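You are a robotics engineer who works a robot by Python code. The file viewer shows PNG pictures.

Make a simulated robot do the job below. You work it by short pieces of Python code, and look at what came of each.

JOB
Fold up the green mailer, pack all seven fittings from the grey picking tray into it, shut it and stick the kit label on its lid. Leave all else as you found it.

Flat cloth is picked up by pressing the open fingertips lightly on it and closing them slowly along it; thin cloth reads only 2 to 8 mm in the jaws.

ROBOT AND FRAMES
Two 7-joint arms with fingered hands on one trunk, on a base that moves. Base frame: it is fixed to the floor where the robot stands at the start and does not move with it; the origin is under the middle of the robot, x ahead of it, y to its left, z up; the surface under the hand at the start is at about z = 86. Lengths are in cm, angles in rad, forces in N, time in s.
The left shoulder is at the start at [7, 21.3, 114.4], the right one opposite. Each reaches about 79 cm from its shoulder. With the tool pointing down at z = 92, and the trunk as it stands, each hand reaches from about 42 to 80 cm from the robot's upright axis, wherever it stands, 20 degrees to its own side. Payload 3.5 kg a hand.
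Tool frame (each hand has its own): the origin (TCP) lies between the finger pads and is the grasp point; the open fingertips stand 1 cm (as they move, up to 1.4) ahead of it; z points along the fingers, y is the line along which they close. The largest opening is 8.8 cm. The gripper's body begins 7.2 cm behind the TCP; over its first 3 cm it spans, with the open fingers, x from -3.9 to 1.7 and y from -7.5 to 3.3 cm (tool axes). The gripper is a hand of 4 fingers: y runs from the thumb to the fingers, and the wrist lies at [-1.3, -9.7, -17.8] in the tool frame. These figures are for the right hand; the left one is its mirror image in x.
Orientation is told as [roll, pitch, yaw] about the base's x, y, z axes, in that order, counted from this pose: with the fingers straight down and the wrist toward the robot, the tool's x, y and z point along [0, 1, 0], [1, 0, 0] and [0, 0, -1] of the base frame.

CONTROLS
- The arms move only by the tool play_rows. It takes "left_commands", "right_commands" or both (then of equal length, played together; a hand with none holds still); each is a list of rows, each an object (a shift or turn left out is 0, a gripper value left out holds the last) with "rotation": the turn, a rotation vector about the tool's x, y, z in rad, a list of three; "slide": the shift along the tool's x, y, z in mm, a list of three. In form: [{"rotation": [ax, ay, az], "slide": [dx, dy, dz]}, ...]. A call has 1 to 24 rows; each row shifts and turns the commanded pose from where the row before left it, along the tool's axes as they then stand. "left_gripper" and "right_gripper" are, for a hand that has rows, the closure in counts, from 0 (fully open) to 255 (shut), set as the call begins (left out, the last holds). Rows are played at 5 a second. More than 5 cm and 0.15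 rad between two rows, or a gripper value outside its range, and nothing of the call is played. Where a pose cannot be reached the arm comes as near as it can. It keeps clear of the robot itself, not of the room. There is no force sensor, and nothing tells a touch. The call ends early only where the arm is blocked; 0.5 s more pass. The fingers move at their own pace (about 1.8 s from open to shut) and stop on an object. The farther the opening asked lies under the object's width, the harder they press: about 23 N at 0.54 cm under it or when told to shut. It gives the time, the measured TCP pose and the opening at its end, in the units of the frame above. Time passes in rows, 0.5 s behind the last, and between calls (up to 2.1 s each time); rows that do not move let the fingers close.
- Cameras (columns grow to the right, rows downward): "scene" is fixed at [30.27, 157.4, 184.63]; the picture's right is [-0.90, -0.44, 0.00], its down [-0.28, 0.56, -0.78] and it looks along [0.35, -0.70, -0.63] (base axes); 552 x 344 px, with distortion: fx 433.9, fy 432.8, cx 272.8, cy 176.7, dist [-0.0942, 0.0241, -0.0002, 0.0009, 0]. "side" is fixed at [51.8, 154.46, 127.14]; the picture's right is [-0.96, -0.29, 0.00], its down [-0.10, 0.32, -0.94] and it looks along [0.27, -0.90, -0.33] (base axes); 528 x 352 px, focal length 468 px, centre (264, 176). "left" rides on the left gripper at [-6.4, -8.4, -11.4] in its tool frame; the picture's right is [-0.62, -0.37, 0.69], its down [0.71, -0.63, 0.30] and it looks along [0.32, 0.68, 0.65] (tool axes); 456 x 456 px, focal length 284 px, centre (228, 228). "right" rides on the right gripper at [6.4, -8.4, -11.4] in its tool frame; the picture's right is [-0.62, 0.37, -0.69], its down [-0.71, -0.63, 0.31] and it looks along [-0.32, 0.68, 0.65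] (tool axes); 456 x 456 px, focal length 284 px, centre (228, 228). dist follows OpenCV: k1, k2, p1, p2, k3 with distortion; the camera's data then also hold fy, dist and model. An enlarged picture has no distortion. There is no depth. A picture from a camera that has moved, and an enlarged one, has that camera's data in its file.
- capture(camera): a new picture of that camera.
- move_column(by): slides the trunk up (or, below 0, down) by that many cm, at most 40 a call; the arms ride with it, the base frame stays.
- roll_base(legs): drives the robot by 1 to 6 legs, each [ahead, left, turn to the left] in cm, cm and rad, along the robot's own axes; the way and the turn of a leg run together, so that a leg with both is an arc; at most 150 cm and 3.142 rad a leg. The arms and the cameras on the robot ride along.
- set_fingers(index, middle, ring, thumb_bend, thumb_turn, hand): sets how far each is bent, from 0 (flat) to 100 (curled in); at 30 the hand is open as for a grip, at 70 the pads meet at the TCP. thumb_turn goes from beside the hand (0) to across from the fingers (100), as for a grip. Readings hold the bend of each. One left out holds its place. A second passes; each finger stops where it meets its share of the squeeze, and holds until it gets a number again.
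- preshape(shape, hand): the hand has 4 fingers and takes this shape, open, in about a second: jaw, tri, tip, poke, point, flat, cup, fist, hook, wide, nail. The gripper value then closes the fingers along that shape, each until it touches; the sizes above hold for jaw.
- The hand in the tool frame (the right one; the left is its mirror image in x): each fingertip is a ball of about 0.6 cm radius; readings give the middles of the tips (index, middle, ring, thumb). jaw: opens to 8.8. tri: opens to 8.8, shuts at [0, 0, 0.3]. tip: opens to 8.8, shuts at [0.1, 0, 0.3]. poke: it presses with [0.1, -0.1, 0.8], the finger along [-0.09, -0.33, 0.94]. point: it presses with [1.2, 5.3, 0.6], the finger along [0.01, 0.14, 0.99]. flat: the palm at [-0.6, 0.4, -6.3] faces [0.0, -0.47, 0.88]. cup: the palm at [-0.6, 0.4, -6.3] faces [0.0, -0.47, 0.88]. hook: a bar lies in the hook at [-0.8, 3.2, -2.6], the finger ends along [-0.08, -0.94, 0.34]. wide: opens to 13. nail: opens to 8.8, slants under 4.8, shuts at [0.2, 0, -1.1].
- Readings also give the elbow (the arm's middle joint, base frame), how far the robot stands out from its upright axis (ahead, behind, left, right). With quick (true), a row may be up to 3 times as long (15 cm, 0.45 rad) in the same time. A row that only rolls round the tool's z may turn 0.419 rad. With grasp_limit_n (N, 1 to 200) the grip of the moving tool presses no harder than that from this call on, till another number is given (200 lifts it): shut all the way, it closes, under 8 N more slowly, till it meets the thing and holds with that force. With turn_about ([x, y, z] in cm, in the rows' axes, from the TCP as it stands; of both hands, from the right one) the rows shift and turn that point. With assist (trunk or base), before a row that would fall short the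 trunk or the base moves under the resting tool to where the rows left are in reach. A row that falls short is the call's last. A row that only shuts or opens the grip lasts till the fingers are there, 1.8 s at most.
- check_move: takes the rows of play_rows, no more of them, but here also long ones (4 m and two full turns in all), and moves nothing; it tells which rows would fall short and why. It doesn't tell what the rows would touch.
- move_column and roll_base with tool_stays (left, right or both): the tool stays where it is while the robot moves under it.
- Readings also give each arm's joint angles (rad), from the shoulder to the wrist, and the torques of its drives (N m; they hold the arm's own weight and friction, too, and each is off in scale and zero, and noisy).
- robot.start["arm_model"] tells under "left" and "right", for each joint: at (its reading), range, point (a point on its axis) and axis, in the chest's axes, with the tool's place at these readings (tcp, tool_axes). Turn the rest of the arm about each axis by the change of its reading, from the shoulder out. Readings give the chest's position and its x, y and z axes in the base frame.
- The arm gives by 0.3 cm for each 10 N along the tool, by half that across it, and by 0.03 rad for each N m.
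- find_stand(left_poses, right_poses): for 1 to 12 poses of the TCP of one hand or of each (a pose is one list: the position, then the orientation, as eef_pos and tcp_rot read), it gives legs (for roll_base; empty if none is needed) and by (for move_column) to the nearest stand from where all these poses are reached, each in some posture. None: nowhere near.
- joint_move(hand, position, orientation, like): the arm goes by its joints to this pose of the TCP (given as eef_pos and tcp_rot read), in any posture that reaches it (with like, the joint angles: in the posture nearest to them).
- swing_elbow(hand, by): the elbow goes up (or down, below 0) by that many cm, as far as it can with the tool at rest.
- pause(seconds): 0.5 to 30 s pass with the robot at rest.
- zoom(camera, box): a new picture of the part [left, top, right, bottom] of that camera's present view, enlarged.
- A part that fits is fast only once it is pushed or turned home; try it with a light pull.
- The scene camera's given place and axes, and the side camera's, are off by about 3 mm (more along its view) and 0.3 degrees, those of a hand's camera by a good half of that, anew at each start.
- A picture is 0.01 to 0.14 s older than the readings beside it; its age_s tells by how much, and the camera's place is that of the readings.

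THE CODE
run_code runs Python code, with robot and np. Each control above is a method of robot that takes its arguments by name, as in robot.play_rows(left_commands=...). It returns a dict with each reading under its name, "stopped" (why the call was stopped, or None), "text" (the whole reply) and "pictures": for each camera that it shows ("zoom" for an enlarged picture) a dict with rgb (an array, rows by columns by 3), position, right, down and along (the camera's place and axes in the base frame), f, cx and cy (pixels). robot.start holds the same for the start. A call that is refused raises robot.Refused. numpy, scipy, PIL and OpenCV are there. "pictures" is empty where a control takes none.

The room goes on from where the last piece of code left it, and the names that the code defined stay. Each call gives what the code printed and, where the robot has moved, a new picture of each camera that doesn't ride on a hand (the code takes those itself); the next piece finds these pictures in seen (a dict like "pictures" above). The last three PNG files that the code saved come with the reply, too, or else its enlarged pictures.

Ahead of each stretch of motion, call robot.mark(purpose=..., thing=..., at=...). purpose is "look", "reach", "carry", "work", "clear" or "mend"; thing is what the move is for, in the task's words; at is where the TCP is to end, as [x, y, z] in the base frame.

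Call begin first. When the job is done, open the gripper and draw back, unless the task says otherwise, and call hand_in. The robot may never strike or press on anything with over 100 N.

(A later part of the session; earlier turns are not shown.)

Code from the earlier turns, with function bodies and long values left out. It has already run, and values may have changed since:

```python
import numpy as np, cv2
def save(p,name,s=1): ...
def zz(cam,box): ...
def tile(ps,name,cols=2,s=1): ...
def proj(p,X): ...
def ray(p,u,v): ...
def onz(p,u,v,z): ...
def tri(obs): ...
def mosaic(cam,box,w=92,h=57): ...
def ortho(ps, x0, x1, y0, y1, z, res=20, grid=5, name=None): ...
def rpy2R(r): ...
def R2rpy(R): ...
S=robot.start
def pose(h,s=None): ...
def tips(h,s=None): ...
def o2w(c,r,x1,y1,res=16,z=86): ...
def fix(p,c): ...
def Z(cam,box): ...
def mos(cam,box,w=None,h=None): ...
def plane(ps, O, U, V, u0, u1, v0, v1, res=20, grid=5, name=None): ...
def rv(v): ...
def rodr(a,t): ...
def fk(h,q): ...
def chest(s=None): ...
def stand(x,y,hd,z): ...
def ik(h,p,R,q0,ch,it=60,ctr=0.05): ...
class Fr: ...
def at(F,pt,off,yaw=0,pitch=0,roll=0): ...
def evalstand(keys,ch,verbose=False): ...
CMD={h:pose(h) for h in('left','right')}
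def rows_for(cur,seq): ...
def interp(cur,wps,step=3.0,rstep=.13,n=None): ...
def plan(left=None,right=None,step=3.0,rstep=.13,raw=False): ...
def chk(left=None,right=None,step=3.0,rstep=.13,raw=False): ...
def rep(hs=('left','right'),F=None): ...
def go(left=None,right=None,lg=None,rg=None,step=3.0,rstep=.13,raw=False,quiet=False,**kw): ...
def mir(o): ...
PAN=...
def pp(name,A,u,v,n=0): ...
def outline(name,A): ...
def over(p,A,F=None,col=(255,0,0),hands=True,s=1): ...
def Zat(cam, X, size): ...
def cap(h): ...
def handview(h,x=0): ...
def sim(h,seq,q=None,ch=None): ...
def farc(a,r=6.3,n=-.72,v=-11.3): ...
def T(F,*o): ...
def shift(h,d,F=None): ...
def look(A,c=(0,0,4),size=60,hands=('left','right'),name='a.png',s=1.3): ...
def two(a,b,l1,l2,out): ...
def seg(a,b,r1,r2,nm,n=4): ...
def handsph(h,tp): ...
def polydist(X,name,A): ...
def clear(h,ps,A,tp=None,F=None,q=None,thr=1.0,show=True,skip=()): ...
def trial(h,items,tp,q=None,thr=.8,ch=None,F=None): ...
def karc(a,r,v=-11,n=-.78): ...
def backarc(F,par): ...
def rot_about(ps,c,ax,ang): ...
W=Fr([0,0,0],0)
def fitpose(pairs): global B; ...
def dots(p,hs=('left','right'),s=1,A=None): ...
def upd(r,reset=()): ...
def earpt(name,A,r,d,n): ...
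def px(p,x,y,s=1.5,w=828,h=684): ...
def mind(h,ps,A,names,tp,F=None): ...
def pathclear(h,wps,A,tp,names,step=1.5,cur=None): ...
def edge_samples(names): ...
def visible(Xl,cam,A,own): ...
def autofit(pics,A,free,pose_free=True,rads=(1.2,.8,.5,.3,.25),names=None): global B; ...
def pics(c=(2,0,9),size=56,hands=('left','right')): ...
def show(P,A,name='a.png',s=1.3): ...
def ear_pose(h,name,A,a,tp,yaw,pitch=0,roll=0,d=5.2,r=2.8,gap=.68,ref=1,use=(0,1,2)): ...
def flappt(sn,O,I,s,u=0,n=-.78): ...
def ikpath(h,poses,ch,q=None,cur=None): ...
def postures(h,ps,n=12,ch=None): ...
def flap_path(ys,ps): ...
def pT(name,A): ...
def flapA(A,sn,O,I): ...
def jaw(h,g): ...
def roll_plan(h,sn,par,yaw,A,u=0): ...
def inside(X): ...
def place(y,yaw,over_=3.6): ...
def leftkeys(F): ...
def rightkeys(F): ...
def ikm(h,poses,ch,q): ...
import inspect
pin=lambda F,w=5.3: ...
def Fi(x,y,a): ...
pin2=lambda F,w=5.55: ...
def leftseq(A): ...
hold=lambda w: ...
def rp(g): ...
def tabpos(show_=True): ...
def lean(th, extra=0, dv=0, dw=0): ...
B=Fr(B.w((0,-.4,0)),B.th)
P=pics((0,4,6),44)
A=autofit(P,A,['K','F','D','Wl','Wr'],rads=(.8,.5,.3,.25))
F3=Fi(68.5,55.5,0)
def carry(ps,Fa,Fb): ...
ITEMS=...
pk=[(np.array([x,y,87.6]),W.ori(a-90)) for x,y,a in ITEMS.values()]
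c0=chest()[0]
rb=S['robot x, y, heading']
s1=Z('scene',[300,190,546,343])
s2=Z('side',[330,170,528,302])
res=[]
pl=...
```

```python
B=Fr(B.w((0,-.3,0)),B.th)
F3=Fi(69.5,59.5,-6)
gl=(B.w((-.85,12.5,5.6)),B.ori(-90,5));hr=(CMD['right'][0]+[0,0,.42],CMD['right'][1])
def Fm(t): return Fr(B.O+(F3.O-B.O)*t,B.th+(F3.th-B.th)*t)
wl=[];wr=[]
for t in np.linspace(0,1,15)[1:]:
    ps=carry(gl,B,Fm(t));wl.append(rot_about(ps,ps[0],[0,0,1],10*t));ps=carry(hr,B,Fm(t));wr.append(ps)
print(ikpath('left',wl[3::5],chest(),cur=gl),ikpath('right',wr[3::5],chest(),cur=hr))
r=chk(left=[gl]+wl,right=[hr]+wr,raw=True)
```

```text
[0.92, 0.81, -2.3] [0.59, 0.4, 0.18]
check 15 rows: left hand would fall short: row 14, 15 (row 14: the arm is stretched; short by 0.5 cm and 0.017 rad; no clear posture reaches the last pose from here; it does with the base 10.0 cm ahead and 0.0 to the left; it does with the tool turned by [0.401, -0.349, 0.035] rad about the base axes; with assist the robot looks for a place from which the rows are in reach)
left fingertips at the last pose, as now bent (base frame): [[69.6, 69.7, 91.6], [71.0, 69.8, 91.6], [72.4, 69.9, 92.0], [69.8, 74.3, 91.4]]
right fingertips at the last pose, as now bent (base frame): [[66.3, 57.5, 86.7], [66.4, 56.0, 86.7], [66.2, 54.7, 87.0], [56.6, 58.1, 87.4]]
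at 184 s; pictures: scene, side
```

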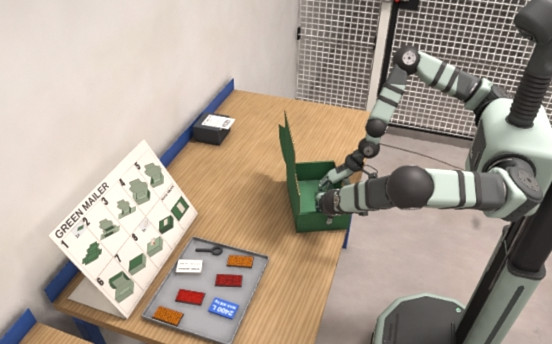

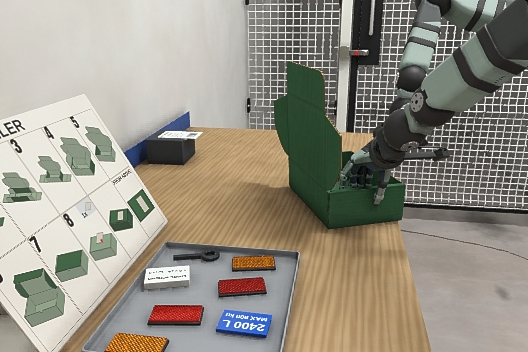

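```python
F3=Fi(69,59.5,-5)
for roll in (-12,12):
    gl=(B.w((-.85,12.5,5.6)),B.ori(-90,5,roll))
    wl=[];wr=[]
    for t in np.linspace(0,1,15)[1:]:
        ps=carry(gl,B,Fm(t));wl.append(rot_about(ps,ps[0],[0,0,1],9*t));wr.append(carry(hr,B,Fm(t)))
    print(roll,B.l(gl[0]+gl[1]@np.array([1.3,-9.7,-17.8])).round(1),ikpath('left',wl[3::5],chest(),cur=gl),ikpath('right',wr[3::5],chest(),cur=hr),clear('left',gl,A,jaw('left',220),show=False))
```

```text
-12 [ 3.9 23.7 21.8] [0.89, 0.64, -5.6] [0.59, 0.4, 0.19] ['Kel:ringT 0.7', 'Fel:thT 0.4', 'Ol:thT 0.2', 'Rl:idx2 1.0', 'Il:ringT 0.0']
12 [-3.1 23.7 22.4] [0.84, 0.87, 0.62] [0.59, 0.4, 0.19] ['Kel:ringT 0.7', 'Fel:thT 0.4', 'Ol:thT 0.2', 'Rl:ring2 0.9', 'Il:ringT 0.0']
at 184 s; pictures: none, as the robot has not moved
```

```python
robot.mark(purpose='reach',thing='green mailer (left wall)',at=gl[0].round(1).tolist())
go(left=interp(CMD['left'],[gl],n=3),right=[hr]*3,lg=255,raw=True)
robot.mark(purpose='carry',thing='green mailer',at=wl[-1][0].round(1).tolist())
go(left=wl,right=wr,raw=True)
B=Fr(F3.O.copy(),F3.th)
P=pics((0,0,8),56);A=autofit(P,A,['K','F','D'],rads=(1.5,1.2,.8,.5,.3,.25));show(P,A);rep()
```

```text
left tcp [57.11 63.65 91.96] box [-0.77 12.41  5.68] err [ 0.08 -0.09  0.08] rot [0.004 0.001 0.002] w 0.83 
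   tips [[-1.24, 11.47, 5.3], [0.15, 11.44, 5.63], [1.48, 11.51, 6.14], [-0.72, 13.58, 5.37]] q [2.016, 0.567, 0.525, 1.906, -0.01, 0.079, -1.614]
right tcp [59.45 47.36 87.48] box [-7.39 -2.66  1.2 ] err [0.25 0.02 0.38] rot [ 0.001 -0.014  0.   ] w 8.16 
   tips [[-2.59, -2.18, 0.66], [-2.56, -3.55, 0.84], [-2.43, -5.08, 0.98], [-12.48, -2.58, 1.28]] q [1.955, 0.161, 0.567, 1.852, 0.344, 0.415, -0.428]
left tcp [69.29 72.05 91.86] box [14.   13.11  5.58] err [ 0.05 -0.01 -0.02] rot [ 0.004  0.    -0.005] w 0.39 
   tips [[13.14, 12.75, 5.21], [14.46, 11.86, 5.59], [15.56, 11.25, 6.04], [14.44, 13.86, 5.3]] q [1.628, 0.358, 0.604, 0.719, -0.236, -1.031, -1.826]
right tcp [61.17 57.36 87.42] box [-0.65  4.92  1.14] err [-0.06 -0.12  0.32] rot [-0.008 -0.015  0.005] w 8.2 
   tips [[3.49, 2.45, 0.61], [2.76, 1.23, 0.65], [1.9, 0.03, 0.92], [-4.71, 8.01, 1.23]] q [1.787, -0.279, 0.824, 1.323, 1.018, 0.195, 0.337]
pose [0.69 0.51 4.67] [69.73 59.94 86.28] -0.33 {'K': np.float64(88.6), 'F': np.float64(87.7), 'D': np.float64(-1.1)} n 1458 med 0.27
left tcp [69.29 72.05 91.86] box [-0.51 12.1   5.58] err [ 0.05  0.02 -0.02] rot [ 0.003  0.002 -0.005] w 0.39 
   tips [[-1.04, 11.33, 5.21], [0.54, 11.28, 5.59], [1.8, 11.36, 6.04], [-0.54, 12.96, 5.3]] q [1.628, 0.358, 0.604, 0.719, -0.236, -1.031, -1.826]
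right tcp [61.17 57.36 87.42] box [-8.54 -2.63  1.14] err [ 0.01 -0.13  0.32] rot [ 0.002 -0.017  0.005] w 8.2 
   tips [[-3.72, -2.52, 0.61], [-3.69, -3.94, 0.65], [-3.78, -5.42, 0.92], [-13.62, -2.19, 1.23]] q [1.787, -0.279, 0.824, 1.323, 1.018, 0.195, 0.337]
at 189 s; pictures: scene, side, a.png
```

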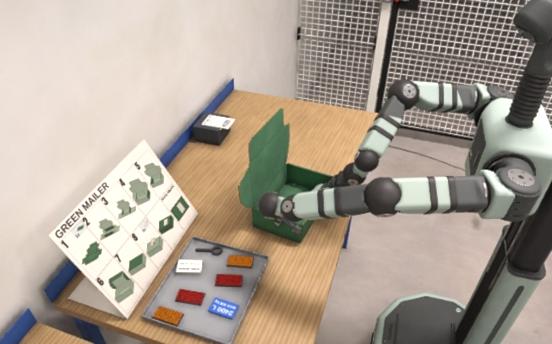

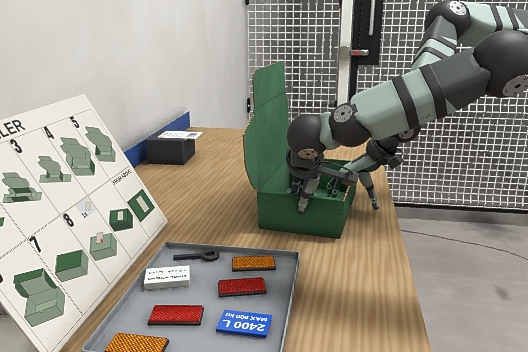

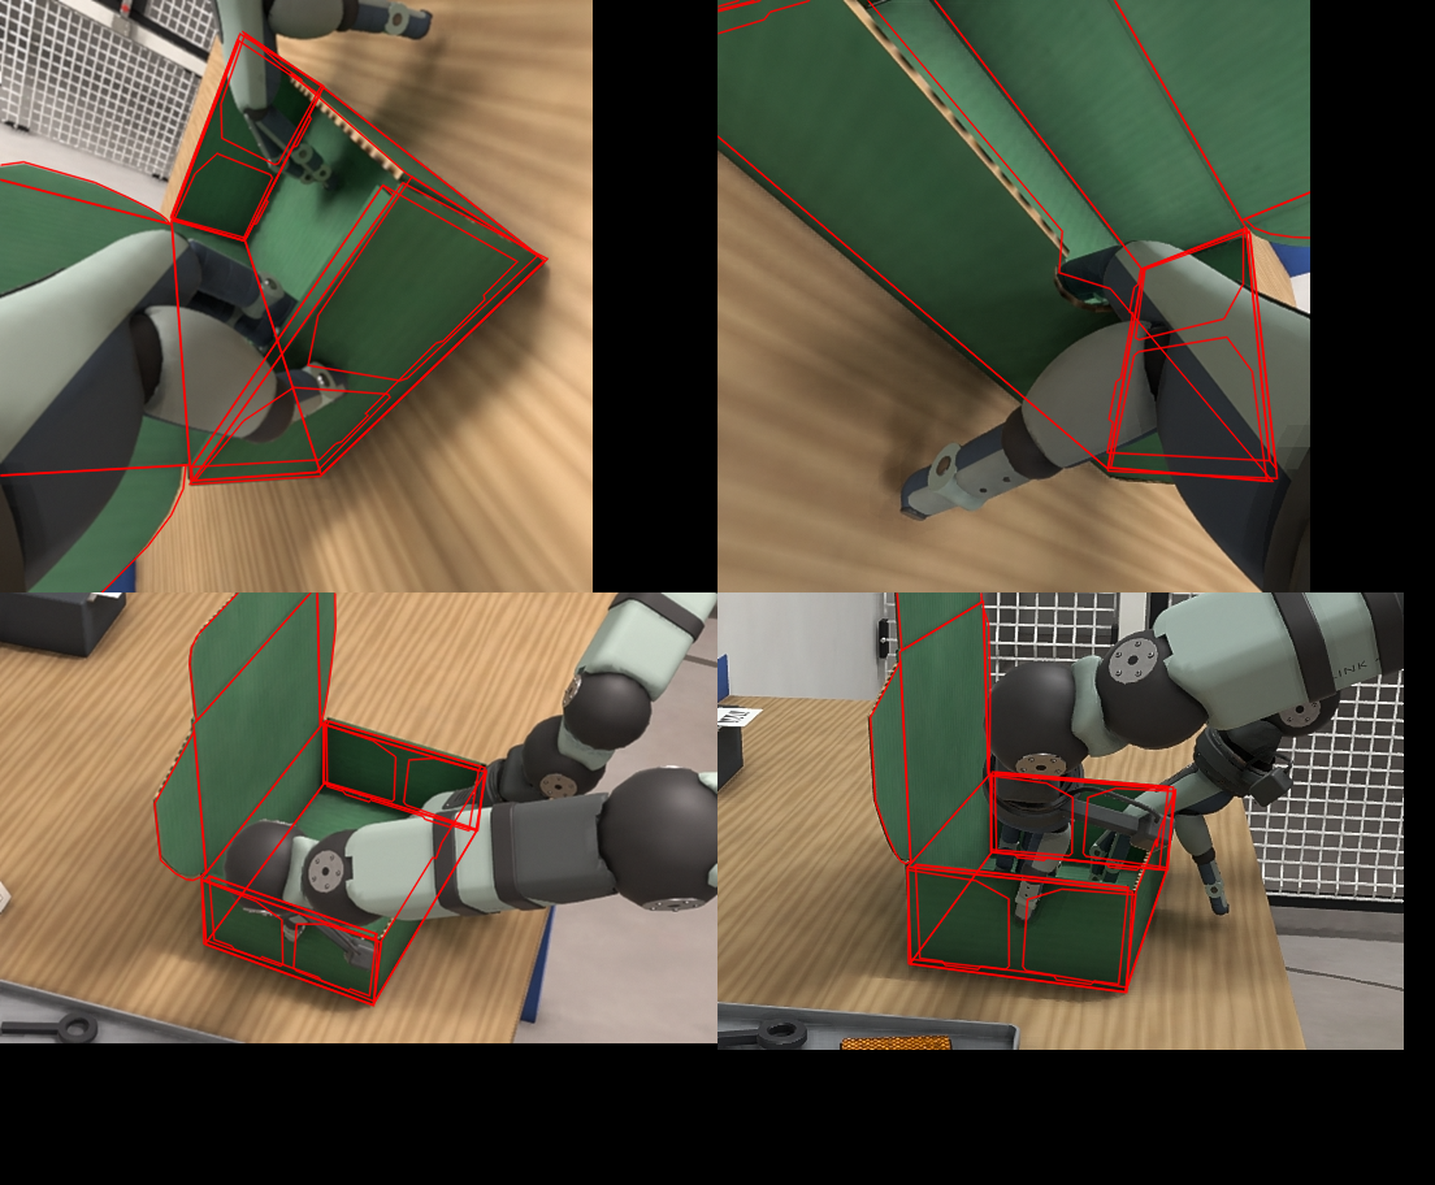

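```python
Bpack=B
IP={}
for n,(x,y,a) in ITEMS.items():
    IP[n]=[Zat(c,(x,y,87),15) for c in('scene','side')]
def t4(ns,name): tile([p for n in ns for p in IP[n]],name,2,1.5)
t4(['orangeA','redA'],'a.png');t4(['blue','redB'],'b.png');t4(['orangeB','screws','key'],'c.png')
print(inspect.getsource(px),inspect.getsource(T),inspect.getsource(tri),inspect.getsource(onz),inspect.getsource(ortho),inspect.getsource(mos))
```

```text
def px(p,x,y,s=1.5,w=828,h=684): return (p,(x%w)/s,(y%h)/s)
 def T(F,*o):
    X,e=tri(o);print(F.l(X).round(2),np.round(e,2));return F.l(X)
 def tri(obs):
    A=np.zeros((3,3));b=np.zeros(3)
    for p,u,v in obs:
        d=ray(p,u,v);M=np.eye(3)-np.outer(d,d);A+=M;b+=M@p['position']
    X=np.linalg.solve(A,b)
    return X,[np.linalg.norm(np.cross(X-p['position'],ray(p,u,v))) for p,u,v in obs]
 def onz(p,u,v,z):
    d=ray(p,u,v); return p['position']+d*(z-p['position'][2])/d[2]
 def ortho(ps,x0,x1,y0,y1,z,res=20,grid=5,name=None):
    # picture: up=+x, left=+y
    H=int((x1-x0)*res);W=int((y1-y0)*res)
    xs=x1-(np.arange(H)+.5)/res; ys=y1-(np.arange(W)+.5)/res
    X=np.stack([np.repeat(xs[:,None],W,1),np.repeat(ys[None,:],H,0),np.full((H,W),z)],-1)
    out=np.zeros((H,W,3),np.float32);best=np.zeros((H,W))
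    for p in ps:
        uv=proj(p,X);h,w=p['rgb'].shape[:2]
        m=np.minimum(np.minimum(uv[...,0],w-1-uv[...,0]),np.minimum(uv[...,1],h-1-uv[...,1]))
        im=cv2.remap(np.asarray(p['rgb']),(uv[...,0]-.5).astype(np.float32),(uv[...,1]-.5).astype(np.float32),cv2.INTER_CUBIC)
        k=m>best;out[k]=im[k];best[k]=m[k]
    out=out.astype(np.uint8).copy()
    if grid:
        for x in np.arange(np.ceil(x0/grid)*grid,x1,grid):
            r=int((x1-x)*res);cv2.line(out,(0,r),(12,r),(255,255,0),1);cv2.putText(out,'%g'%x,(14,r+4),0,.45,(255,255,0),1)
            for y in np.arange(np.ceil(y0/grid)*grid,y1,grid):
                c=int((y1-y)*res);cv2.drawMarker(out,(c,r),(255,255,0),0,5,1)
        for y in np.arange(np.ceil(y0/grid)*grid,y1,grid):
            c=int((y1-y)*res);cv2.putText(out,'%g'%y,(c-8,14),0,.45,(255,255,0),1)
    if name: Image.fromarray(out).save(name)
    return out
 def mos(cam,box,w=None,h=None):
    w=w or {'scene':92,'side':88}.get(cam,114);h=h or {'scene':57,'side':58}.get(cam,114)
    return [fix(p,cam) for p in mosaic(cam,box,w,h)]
at 189 s; pictures: a.png, b.png, c.png
```

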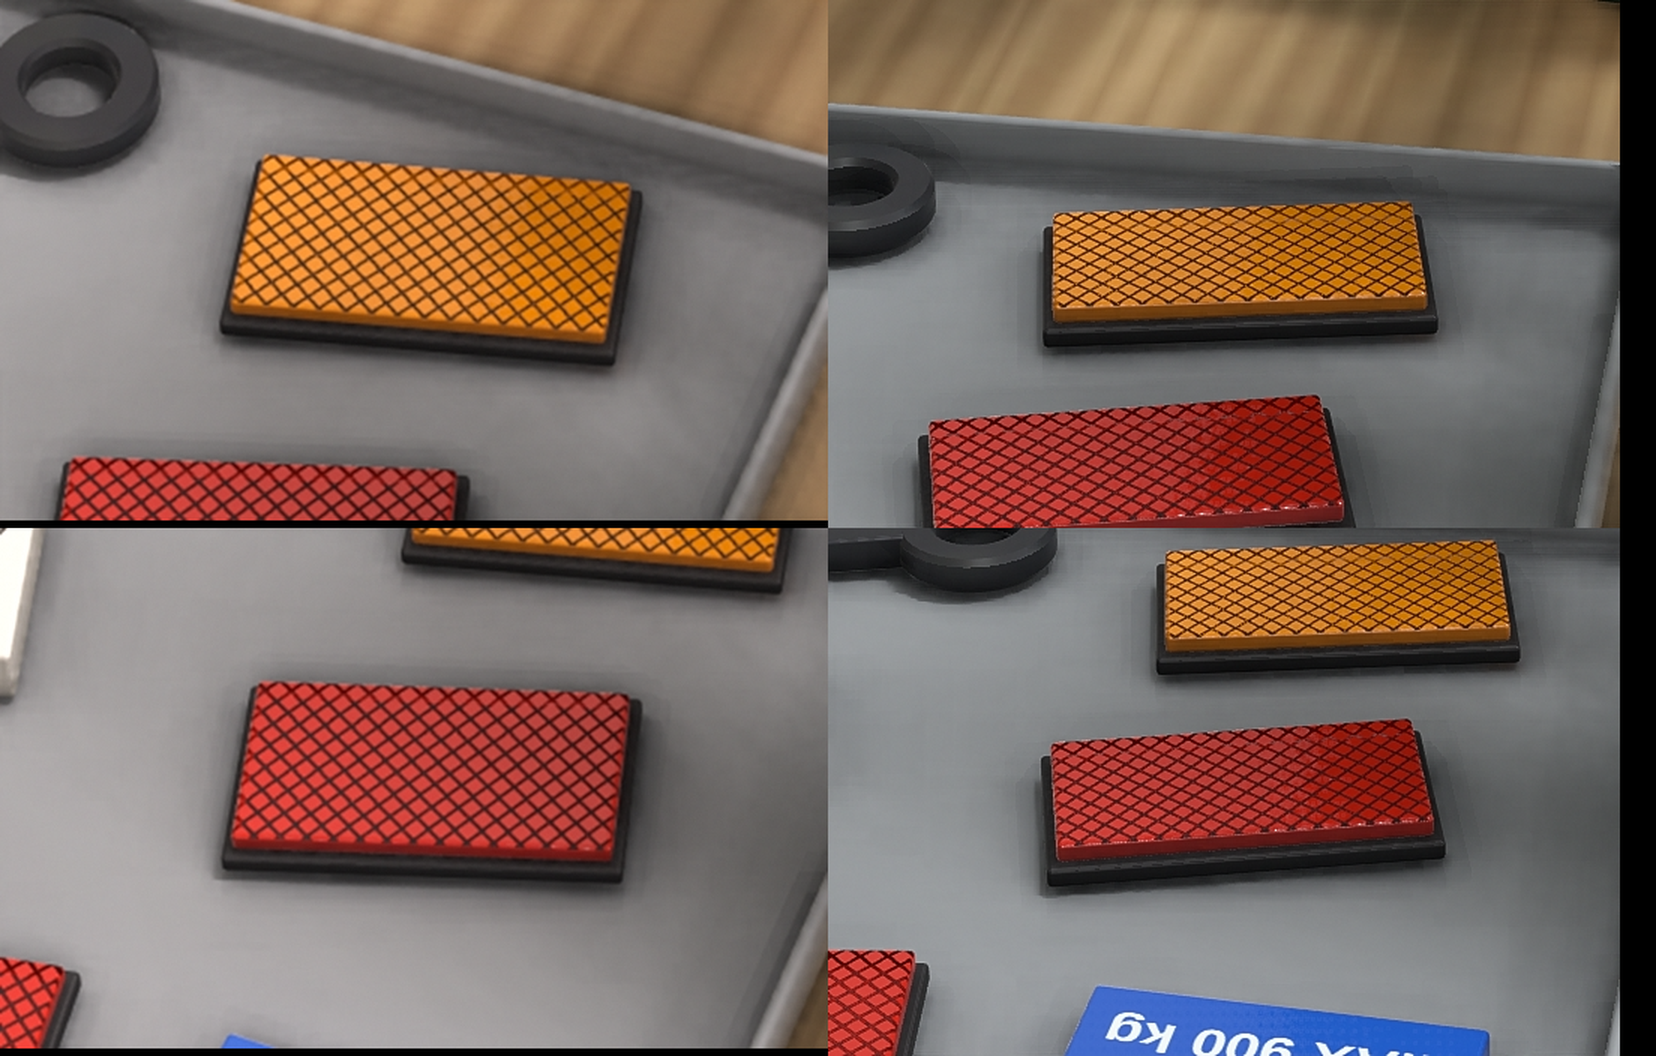

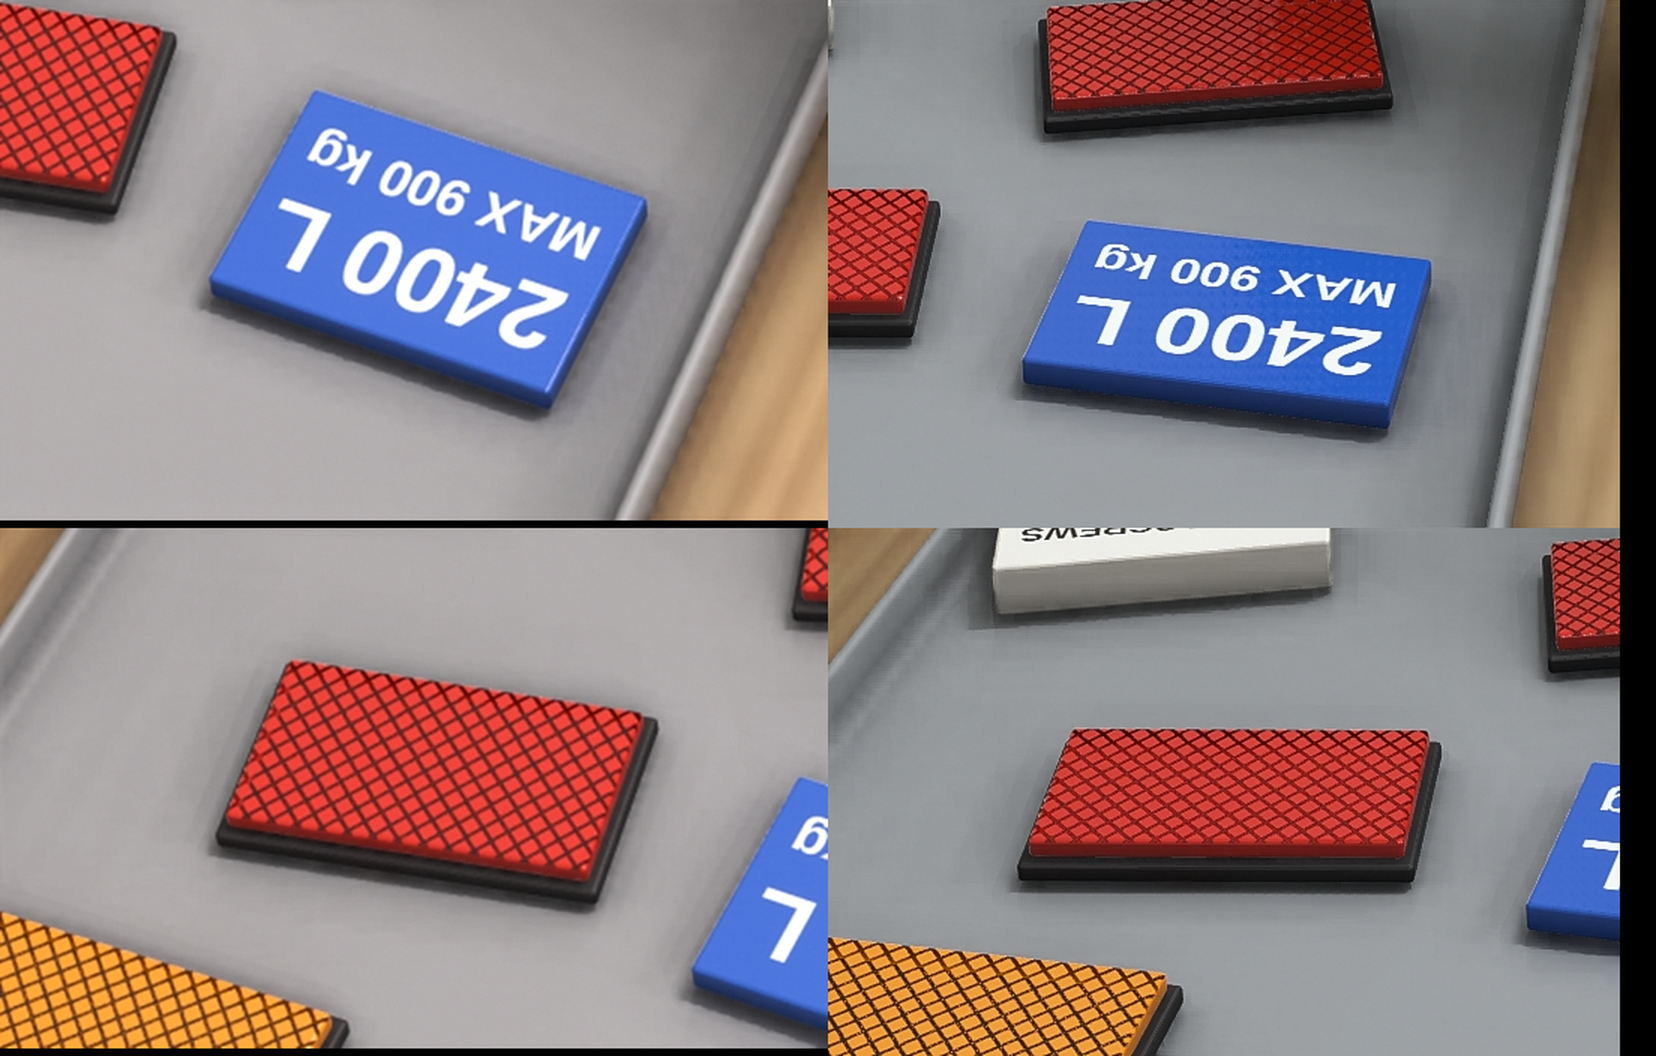

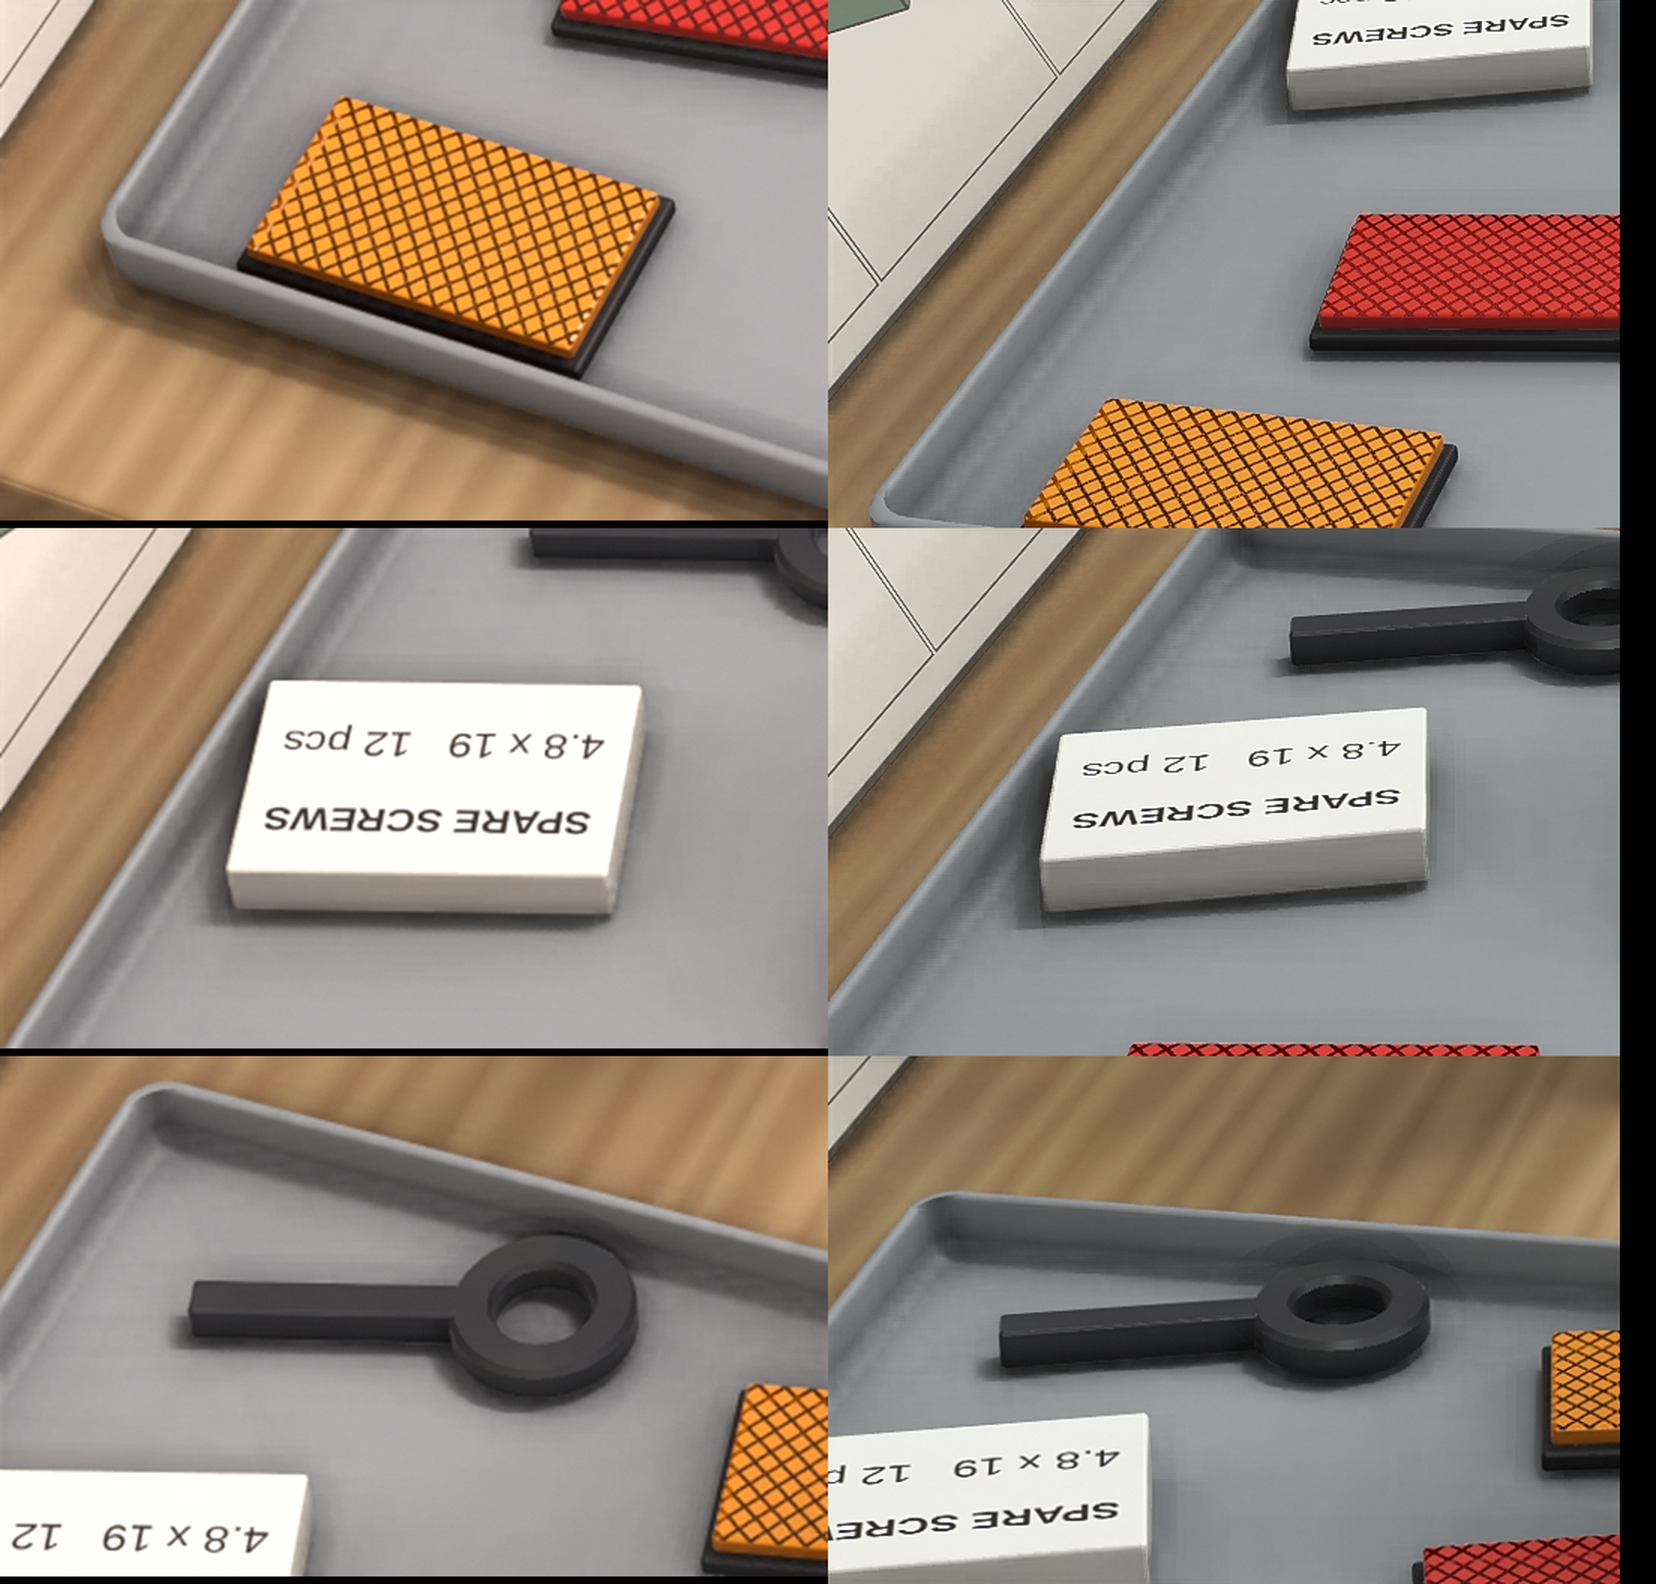

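```python
def q_(n,i,x,y): return (IP[n][i],(x%828)/1.5,(y%528)/1.5)
def TT(n,a,b):
    X,e=tri([q_(n,0,*a),q_(n,1,*b)]);return X,max(e)
CC={'orangeA':[((264,155),(1055,213)),((630,183),(1412,202)),((604,334),(1427,295)),((231,305),(1053,308))],
'redA':[((258,682),(1051,743)),((629,694),(1411,719)),((612,851),(1433,820)),((232,838),(1057,847))],
'blue':[((316,91),(1087,221)),((647,199),(1431,260)),((548,392),(1391,405)),((210,280),(1023,360))],
'redB':[((288,660),(1073,729)),((643,712),(1429,731)),((588,871),(1403,846)),((227,819),(1029,844))],
'screws':[((271,681),(1059,735)),((641,686),(1426,708)),((608,877),(1427,828)),((227,871),(1041,861))]}
IT={}
for n,c in CC.items():
    X=np.array([TT(n,a,b)[0] for a,b in c]);e=max(TT(n,a,b)[1] for a,b in c)
    d=(X[0]-X[1]+X[3]-X[2])/2;wv=(X[3]-X[0]+X[2]-X[1])/2
    IT[n]=dict(c=X.mean(0),a=np.degrees(np.arctan2(d[1],d[0])),L=np.linalg.norm(d),W=np.linalg.norm(wv))
    print(n,X.mean(0).round(2),X[:,2].round(2),'yaw %.1f L %.2f W %.2f e %.2f'%(IT[n]['a'],IT[n]['L'],IT[n]['W'],e))
print('bottoms')
for n,a,b in [('orangeA',(221,333),(1044,347)),('orangeA',(613,365),(1437,333)),('redA',(222,868),(1047,886)),('redA',(622,882),(1445,857)),('blue',(211,297),(1024,383)),('blue',(549,409),(1388,429)),('redB',(217,843),(1019,879)),('redB',(597,903),(1413,881)),('screws',(233,907),(1045,911)),('screws',(609,913),(1427,880))]:
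    print(n,TT(n,a,b)[0].round(2))
print('orangeB',TT('orangeB',(341,96),(1110,398))[0].round(2),TT('orangeB',(660,195),(1443,435))[0].round(2))
zt=TT('orangeB',(660,195),(1443,435))[0][2]
print([onz(*q_('orangeB',0,*a),zt).round(2).tolist() for a in [(341,96),(660,195),(571,350),(247,247)]])
print('key',[TT('key',a,b)[0].round(2).tolist() for a,b in [((193,1281),(1002,1316)),((189,1312),(1000,1334)),((189,1336),(1001,1367)),((545,1298),(1341,1298)),((453,1318),(1255,1320))]])
print('rim',TT('key',(150,1087),(937,1195))[0].round(2),TT('orangeB',(106,228),(873,503))[0].round(2))
```

```text
orangeA [74.37 87.19 87.3 ] [87.32 87.27 87.32 87.31] yaw 20.6 L 6.97 W 3.63 e 0.06
redA [73.88 94.61 87.3 ] [87.32 87.29 87.29 87.29] yaw 23.9 L 6.98 W 3.55 e 0.05
blue [ 70.5  103.08  87.15] [87.1  87.15 87.2  87.16] yaw 5.6 L 6.94 W 4.47 e 0.08
redB [ 80.42 104.02  87.25] [87.31 87.25 87.16 87.26] yaw 17.0 L 6.95 W 3.54 e 0.08
screws [86.2  95.66 87.66] [87.65 87.65 87.73 87.62] yaw 24.7 L 6.99 W 4.50 e 0.06
bottoms
orangeA [77.19 90.22 86.53]
orangeA [70.28 87.71 86.57]
redA [76.49 97.86 86.57]
redA [69.72 94.91 86.6 ]
blue [ 73.71 105.7   86.7 ]
blue [ 66.85 104.95  86.65]
redB [ 83.44 106.89  86.56]
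redB [ 76.35 104.89  86.59]
screws [88.45 99.13 86.56]
screws [82.14 96.23 86.6 ]
orangeB [ 85.91 110.27  87.3 ] [ 79.02 109.34  87.26]
[[86.01, 110.27, 87.26], [79.07, 109.35, 87.26], [78.62, 112.86, 87.26], [85.53, 113.79, 87.26]]
key [[88.57, 88.99, 87.25], [88.24, 89.65, 87.26], [88.31, 89.64, 86.55], [82.64, 86.53, 87.26], [83.96, 87.58, 87.13]]
rim [91.68 85.67 87.72] [ 87.75 114.97  88.02]
at 189 s; pictures: none, as the robot has not moved
```

```python
IT['orangeB']=dict(c=np.array([82.3,111.57,87.27]),a=7.5,L=7,W=3.55)
for n in('orangeA','redA','redB','orangeB'): IT[n].update(L=7.3,W=3.9)
kd=np.array([np.cos(np.radians(25.8)),np.sin(np.radians(25.8)),0])
IT['key']=dict(c=np.array([82.64,86.53,87.26])+kd*3.3,a=25.8,L=8.3,W=.75)
def Frob(x,y,hd): return Fr(np.array([x,y,0.]),hd)
now=Frob(*S['robot x, y, heading']);SP=(25.5,72,-.12);nxt=Frob(*SP)
Lp=carry((np.array([84.5,95.2,99.5]),W.ori(-65,3)),nxt,now)
Rp=carry((np.array([57,37,101.]),W.ori(30,0)),nxt,now)
print(Lp[0].round(1),Rp[0].round(1))
wl=[shift('left',(0,0,4.8)),(CMD['left'][0]+[-2,3,7],CMD['left'][1]@rv([0,0,-.12])),Lp]
wr=[shift('right',(0,0,9.5)),shift('right',(-3,-5,12.5)),Rp]
print(ikpath('left',wl,chest(),cur=CMD['left']),ikpath('right',wr,chest(),cur=CMD['right']))
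Q=plan(wl,wr,3.0)
for ps in Q['left'][:8]: print(clear('left',ps,A,jaw('left',100),show=False,thr=.6),end='')
print()
for ps in Q['right'][:8]: print(clear('right',ps,A,jaw('right',0),show=False,thr=.6),end='')
r=chk(wl,wr)
```

```text
[59.2 83.7 99.5] [ 48.7  20.2 101. ]
[0.68, 0.85, 0.73] [0.19, 0.32, 0.14]
[][][][][][][][]
[][][][][][][][]check 17 rows: every row is in reach
left fingertips at the last pose, as now bent (base frame): [[59.1, 82.6, 99.2], [60.4, 83.6, 99.2], [61.5, 84.4, 99.5], [58.6, 84.3, 99.2]]
right fingertips at the last pose, as now bent (base frame): [[51.6, 23.8, 100.8], [52.8, 23.0, 100.8], [53.8, 22.0, 101.1], [45.1, 16.4, 101.0]]
at 189 s; pictures: scene, side
```

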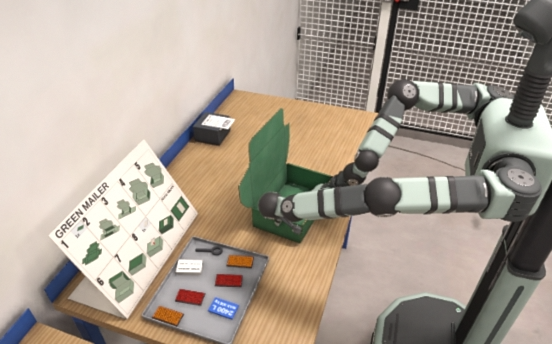

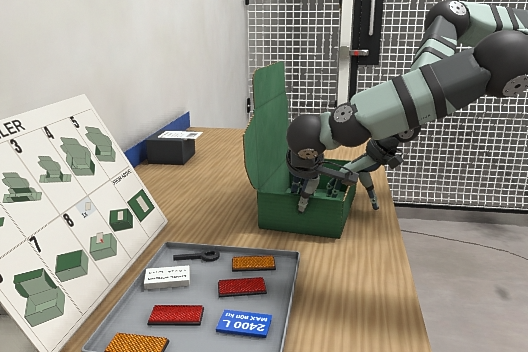

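```python
Rp=carry((np.array([60,36.5,101.]),W.ori(25,0)),nxt,now);wr[-1]=Rp
Q=plan(wl,wr,3.0)
robot.mark(purpose='clear',thing='green mailer',at=Lp[0].round(1).tolist())
ok=go(left=[CMD['left']]+Q['left'],right=[shift('right',(0,0,.8))]+Q['right'],lg=80,raw=True)
def leg_to(x,y,hd):
    x0,y0,h0=S['robot x, y, heading'];th=hd-h0;d=rodr([0,0,1],-(h0+th/2))@np.array([x-x0,y-y0,0])
    k=1 if abs(th)<1e-3 else (th/2)/np.sin(th/2)
    return [float(d[0]*k),float(d[1]*k),float(th)]
if ok:
    robot.mark(purpose='reach',thing='fittings (spare screws)',at=[84.5,95.2,99.5])
    r=upd(robot.roll_base(legs=[leg_to(*SP)]),reset=('left','right'));print(r['stopped'],S['robot x, y, heading'],S['chest position']);rep(F=W)
    tile([cap('left'),cap('right')],'a.png',2,1.5)
```

```text
left tcp [59.23 83.62 99.48] box [-10.63  23.61  13.2 ] err [ 0.04 -0.08 -0.02] rot [ 0.006  0.001 -0.002] w 5.93 
   tips [[-8.57, 20.59, 12.97], [-7.63, 21.48, 13.02], [-6.52, 22.4, 13.41], [-13.01, 26.38, 12.83]] q [2.215, 0.806, 0.358, 1.461, 0.08, -0.658, -1.562]
right tcp [ 51.63  20.38 101.05] box [-17.87 -39.67  14.77] err [-0.11 -0.15  0.05] rot [-0.002 -0.001 -0.   ] w 8.23 
   tips [[-14.6, -36.1, 14.41], [-13.52, -37.06, 14.44], [-12.56, -38.15, 14.74], [-21.59, -42.93, 14.65]] q [2.609, 1.684, 0.77, 2.307, 1.166, -0.003, -1.442]
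None [25.92, 72.42, -0.116] [25.98, 72.48, 121.48]
left tcp [84.33 95.8  99.42] box [84.33 95.8  99.42] err [0. 0. 0.] rot [0. 0. 0.] w 5.93 
   tips [[85.48, 92.32, 99.19], [86.63, 92.92, 99.24], [87.95, 93.51, 99.62], [82.81, 99.11, 99.05]] q [2.215, 0.808, 0.356, 1.463, 0.08, -0.658, -1.562]
right tcp [ 59.96  36.98 100.95] box [ 59.96  36.98 100.95] err [0. 0. 0.] rot [0. 0. 0.] w 8.23 
   tips [[64.08, 39.51, 100.58], [64.86, 38.3, 100.61], [65.48, 36.98, 100.91], [55.48, 34.87, 100.84]] q [2.608, 1.686, 0.771, 2.306, 1.168, -0.003, -1.445]
at 197 s; pictures: scene, side, a.png
```

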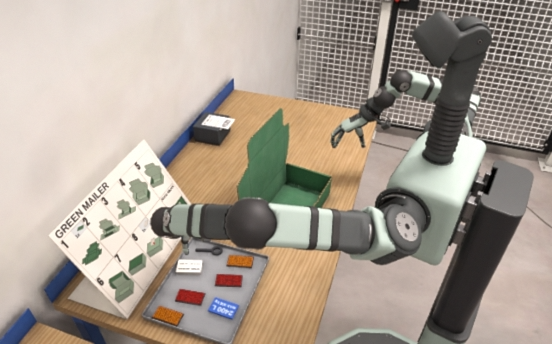

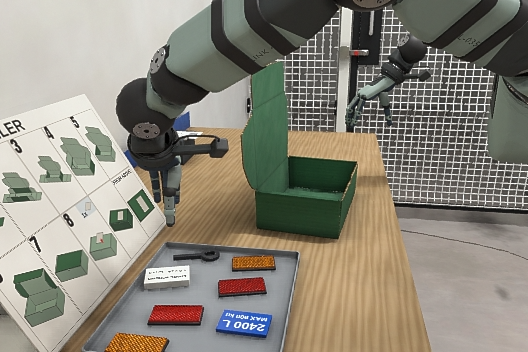

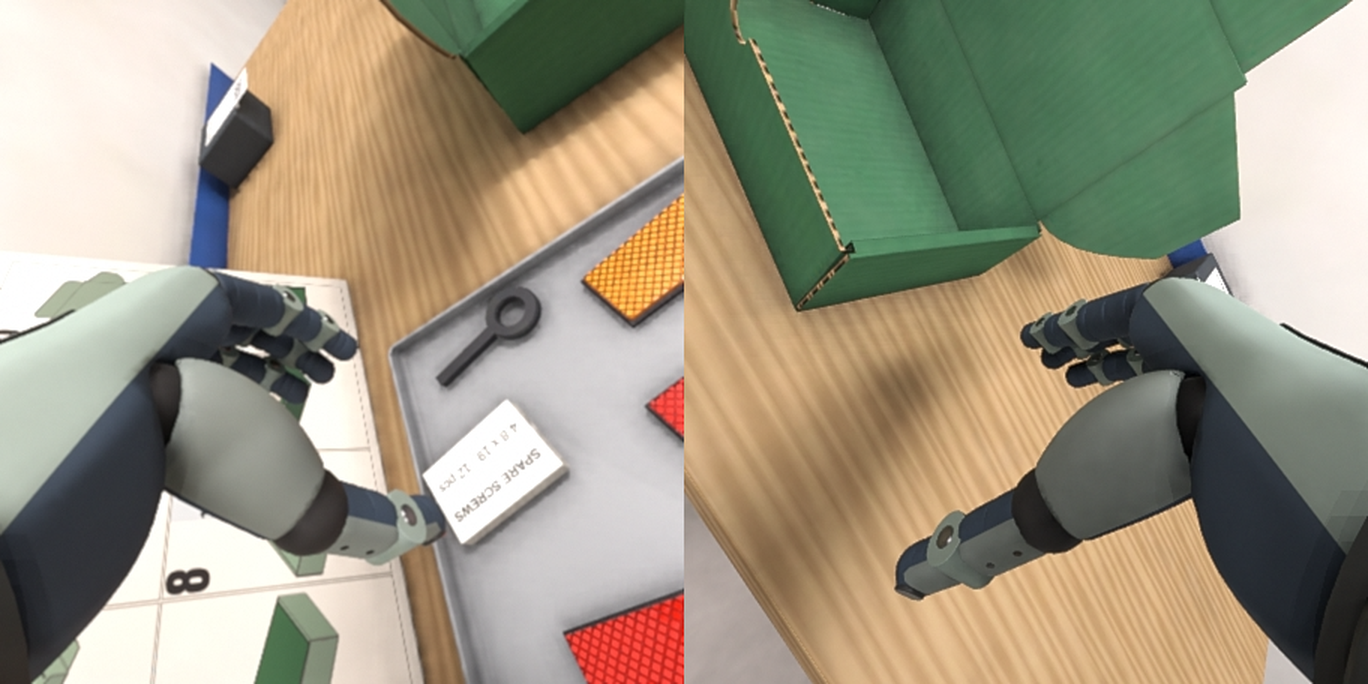

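```python
ZF=86.55
def corners(n,z=None,L=None,Wd=None):
    it=IT[n];a=np.radians(it['a']);d=np.array([np.cos(a),np.sin(a),0]);m=np.array([-d[1],d[0],0]);c=it['c'].copy()
    if z: c[2]=z
    L=L or it['L'];Wd=Wd or it['W']
    return np.array([c+d*L/2*i+m*Wd/2*j for i,j in((1,1),(1,-1),(-1,-1),(-1,1))])
def ovi(p,ns,s=1):
    im=np.ascontiguousarray(np.asarray(p['rgb']).copy())
    for n in ns:
        X=corners(n,L=7,Wd=3.55) if n[:3] in('ora','red') else corners(n)
        if ((X-p['position'])@p['along']).min()>1: cv2.polylines(im,[np.round(proj(p,X)*16-8).astype(np.int32)],True,(0,255,255),1,cv2.LINE_AA,4)
    return im
zl=Z('left',[240,170,456,386])
tile([ovi(cap('left'),IT),ovi(zl,IT)],'a.png',2,1.5)
rr=[onz(*q_('orangeA',0,*a),87.85) for a in [(400,60),(820,168)]]+[onz(*q_('key',0,*a),87.85) for a in [(260,1110),(800,1250)]];print('right rim',np.round(rr,2).tolist())
lr=[onz(*q_('orangeB',0,*a),87.85) for a in [(200,263),(800,458)]];print('left rim',np.round(lr,2).tolist())
br=[onz(*q_('orangeB',0,*a),87.85) for a in [(135,185),(240,20)]]+[onz(*q_('screws',0,*a),87.85) for a in [(30,1010),(320,570)]];print('back rim',np.round(br,2).tolist())
fr=[onz(*q_('blue',0,*a),87.85) for a in [(630,500),(815,90)]];print('front rim',np.round(fr,2).tolist())
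print(S['left_fingertips'])
```

```text
right rim [[76.93, 83.92, 87.85], [68.53, 82.78, 87.85], [89.54, 85.36, 87.85], [78.83, 83.94, 87.85]]
left rim [[85.78, 114.72, 87.85], [73.18, 113.1, 87.85]]
back rim [[88.0, 113.92, 87.85], [88.56, 110.02, 87.85], [89.65, 103.38, 87.85], [91.03, 92.59, 87.85]]
front rim [[64.22, 106.53, 87.85], [65.37, 97.4, 87.85]]
[[-0.44, 3.62, 0.4], [0.86, 3.57, 0.35], [2.3, 3.62, -0.03], [0.03, -3.66, 0.2]]
at 197 s; pictures: a.png
```

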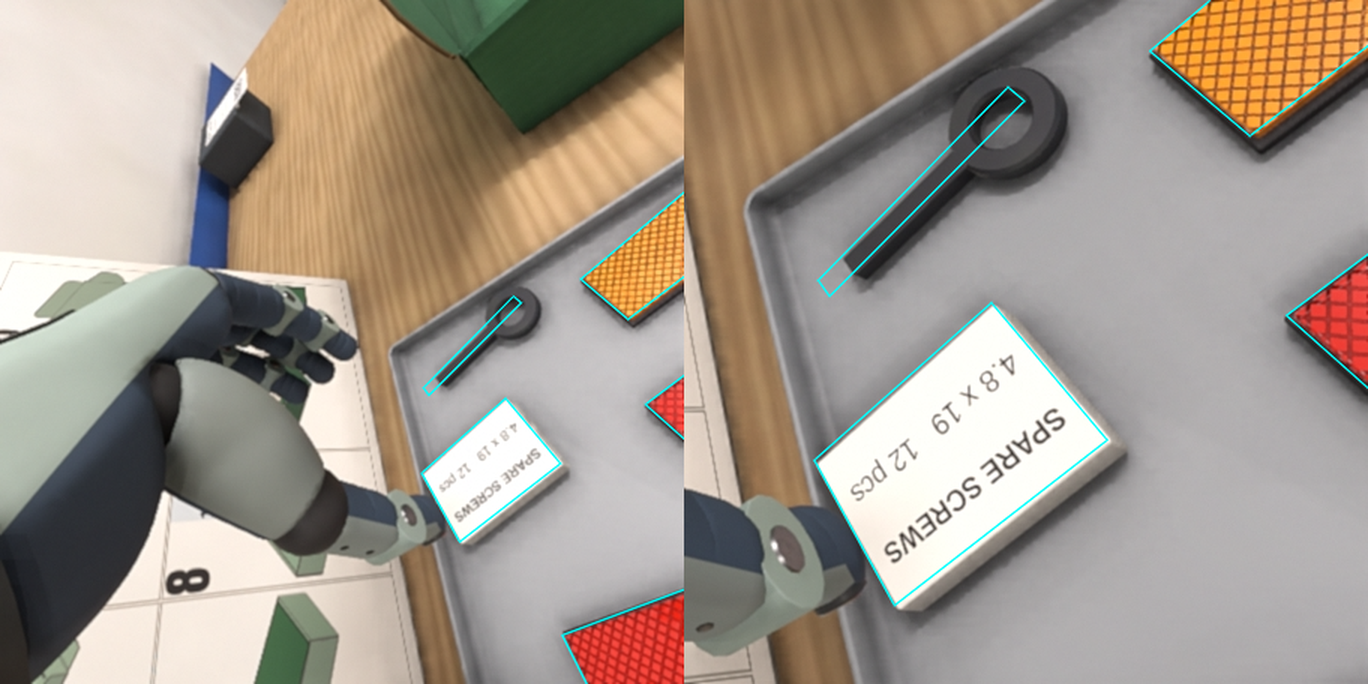

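```python
gw=lambda w:int(np.clip(255*(1-w/8.75),0,255))
ZT=1.0   # fingertip undersides below the TCP
def grasp_pose(n,xo=.4,yo=0,long=False,dz=-.22,pitch=2):
    it=IT[n];R=W.ori(it['a']-(0 if long else 90),pitch)
    Rf=W.ori(it['a']-(0 if long else 90),0)
    p=np.array([*it['c'][:2],0])-Rf[:,0]*xo-Rf[:,1]*yo;p[2]=ZF+.9+dz
    return p,R
def up(ps,d): return ps[0]+np.array([0,0,d]),ps[1]
def place_pose(u,v,w,yaw=-80,xo=.4,pitch=2):
    R=B.ori(yaw,pitch);return B.w((u,v,w+.9+.05))-B.ori(yaw,0)[:,0]*xo,R
G={'screws':grasp_pose('screws',.7),'redA':grasp_pose('redA'),'orangeA':grasp_pose('orangeA',-.1,.25),'blue':grasp_pose('blue'),'redB':grasp_pose('redB'),'orangeB':grasp_pose('orangeB',.4,.1,True),'key':grasp_pose('key',0)}
PL={'screws':place_pose(.6,-6.4,0,-78,.7),'redA':place_pose(.6,.3,0,-78),'orangeA':place_pose(.6,6.7,0,-78,-.1),'blue':place_pose(.6,-6.4,1.1,-78),'redB':place_pose(.6,.3,.75,-78),'orangeB':place_pose(.3,6.2,.75,-5),'key':place_pose(1.6,-6.2,1.7,-75,0)}
q=np.array(S['left_joint angles'])
for n in G:
    print(n,ikm('left',[up(G[n],5),G[n],up(PL[n],10),PL[n]],chest(),q)[0],clear('left',PL[n],A,jaw('left',90 if n!='orangeB' else 10),show=False,thr=1.0,skip=('base',)))
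n='screws'
robot.mark(purpose='reach',thing='fittings (spare screws)',at=G[n][0].round(1).tolist())
go(left=interp(CMD['left'],[up(G[n],4)],2.6)+[up(G[n],2.2),up(G[n],.9),G[n]],raw=True);rep(['left'],W)
zl=Z('left',[150,150,390,390]);tile([ovi(zl,[n]),Zat('side',IT[n]['c'],16)],'a.png',2,1.5)
```

```text
screws [1.02, 1.1, 0.42, 0.42] ['Ker:mid1 0.9', 'Ir:mid1 0.3', 'table:thT 0.2']
redA [0.62, 0.7, 0.61, 0.58] ['table:thT 0.2']
orangeA [0.62, 0.7, 0.6, 0.73] ['Kel:th1 0.9', 'Fel:th1 0.7', 'Ol:th1 0.9', 'Il:th1 0.1', 'table:thT 0.2']
blue [0.59, 0.84, 0.39, 0.4] ['Ker:mid1 1.0', 'Ir:mid1 0.3']
redB [0.88, 1.09, 0.56, 0.56] ['table:thT 1.0']
orangeB [0.74, 0.89, 0.29, 0.26] []
key [1.03, 1.0, 0.44, 0.43] ['Ir:mid1 0.7']
left tcp [85.51 95.43 87.57] box [15.58 35.58  1.29] err [-0.05  0.06  0.34] rot [-0.002 -0.002 -0.001] w 5.93 
   tips [[16.71, 32.1, 1.03], [17.87, 32.69, 1.08], [19.19, 33.26, 1.46], [14.07, 38.9, 0.95]] q [1.799, 0.73, 0.443, 1.227, -0.117, -0.593, -1.576]
left tcp [85.51 95.43 87.57] box [85.51 95.43 87.57] err [-0.05  0.06  0.34] rot [-0.002 -0.002 -0.001] w 5.93 
   tips [[86.62, 91.94, 87.31], [87.78, 92.53, 87.36], [89.11, 93.1, 87.74], [84.02, 98.76, 87.23]] q [1.799, 0.73, 0.443, 1.227, -0.117, -0.593, -1.576]
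at 198 s; pictures: scene, side, a.png
```

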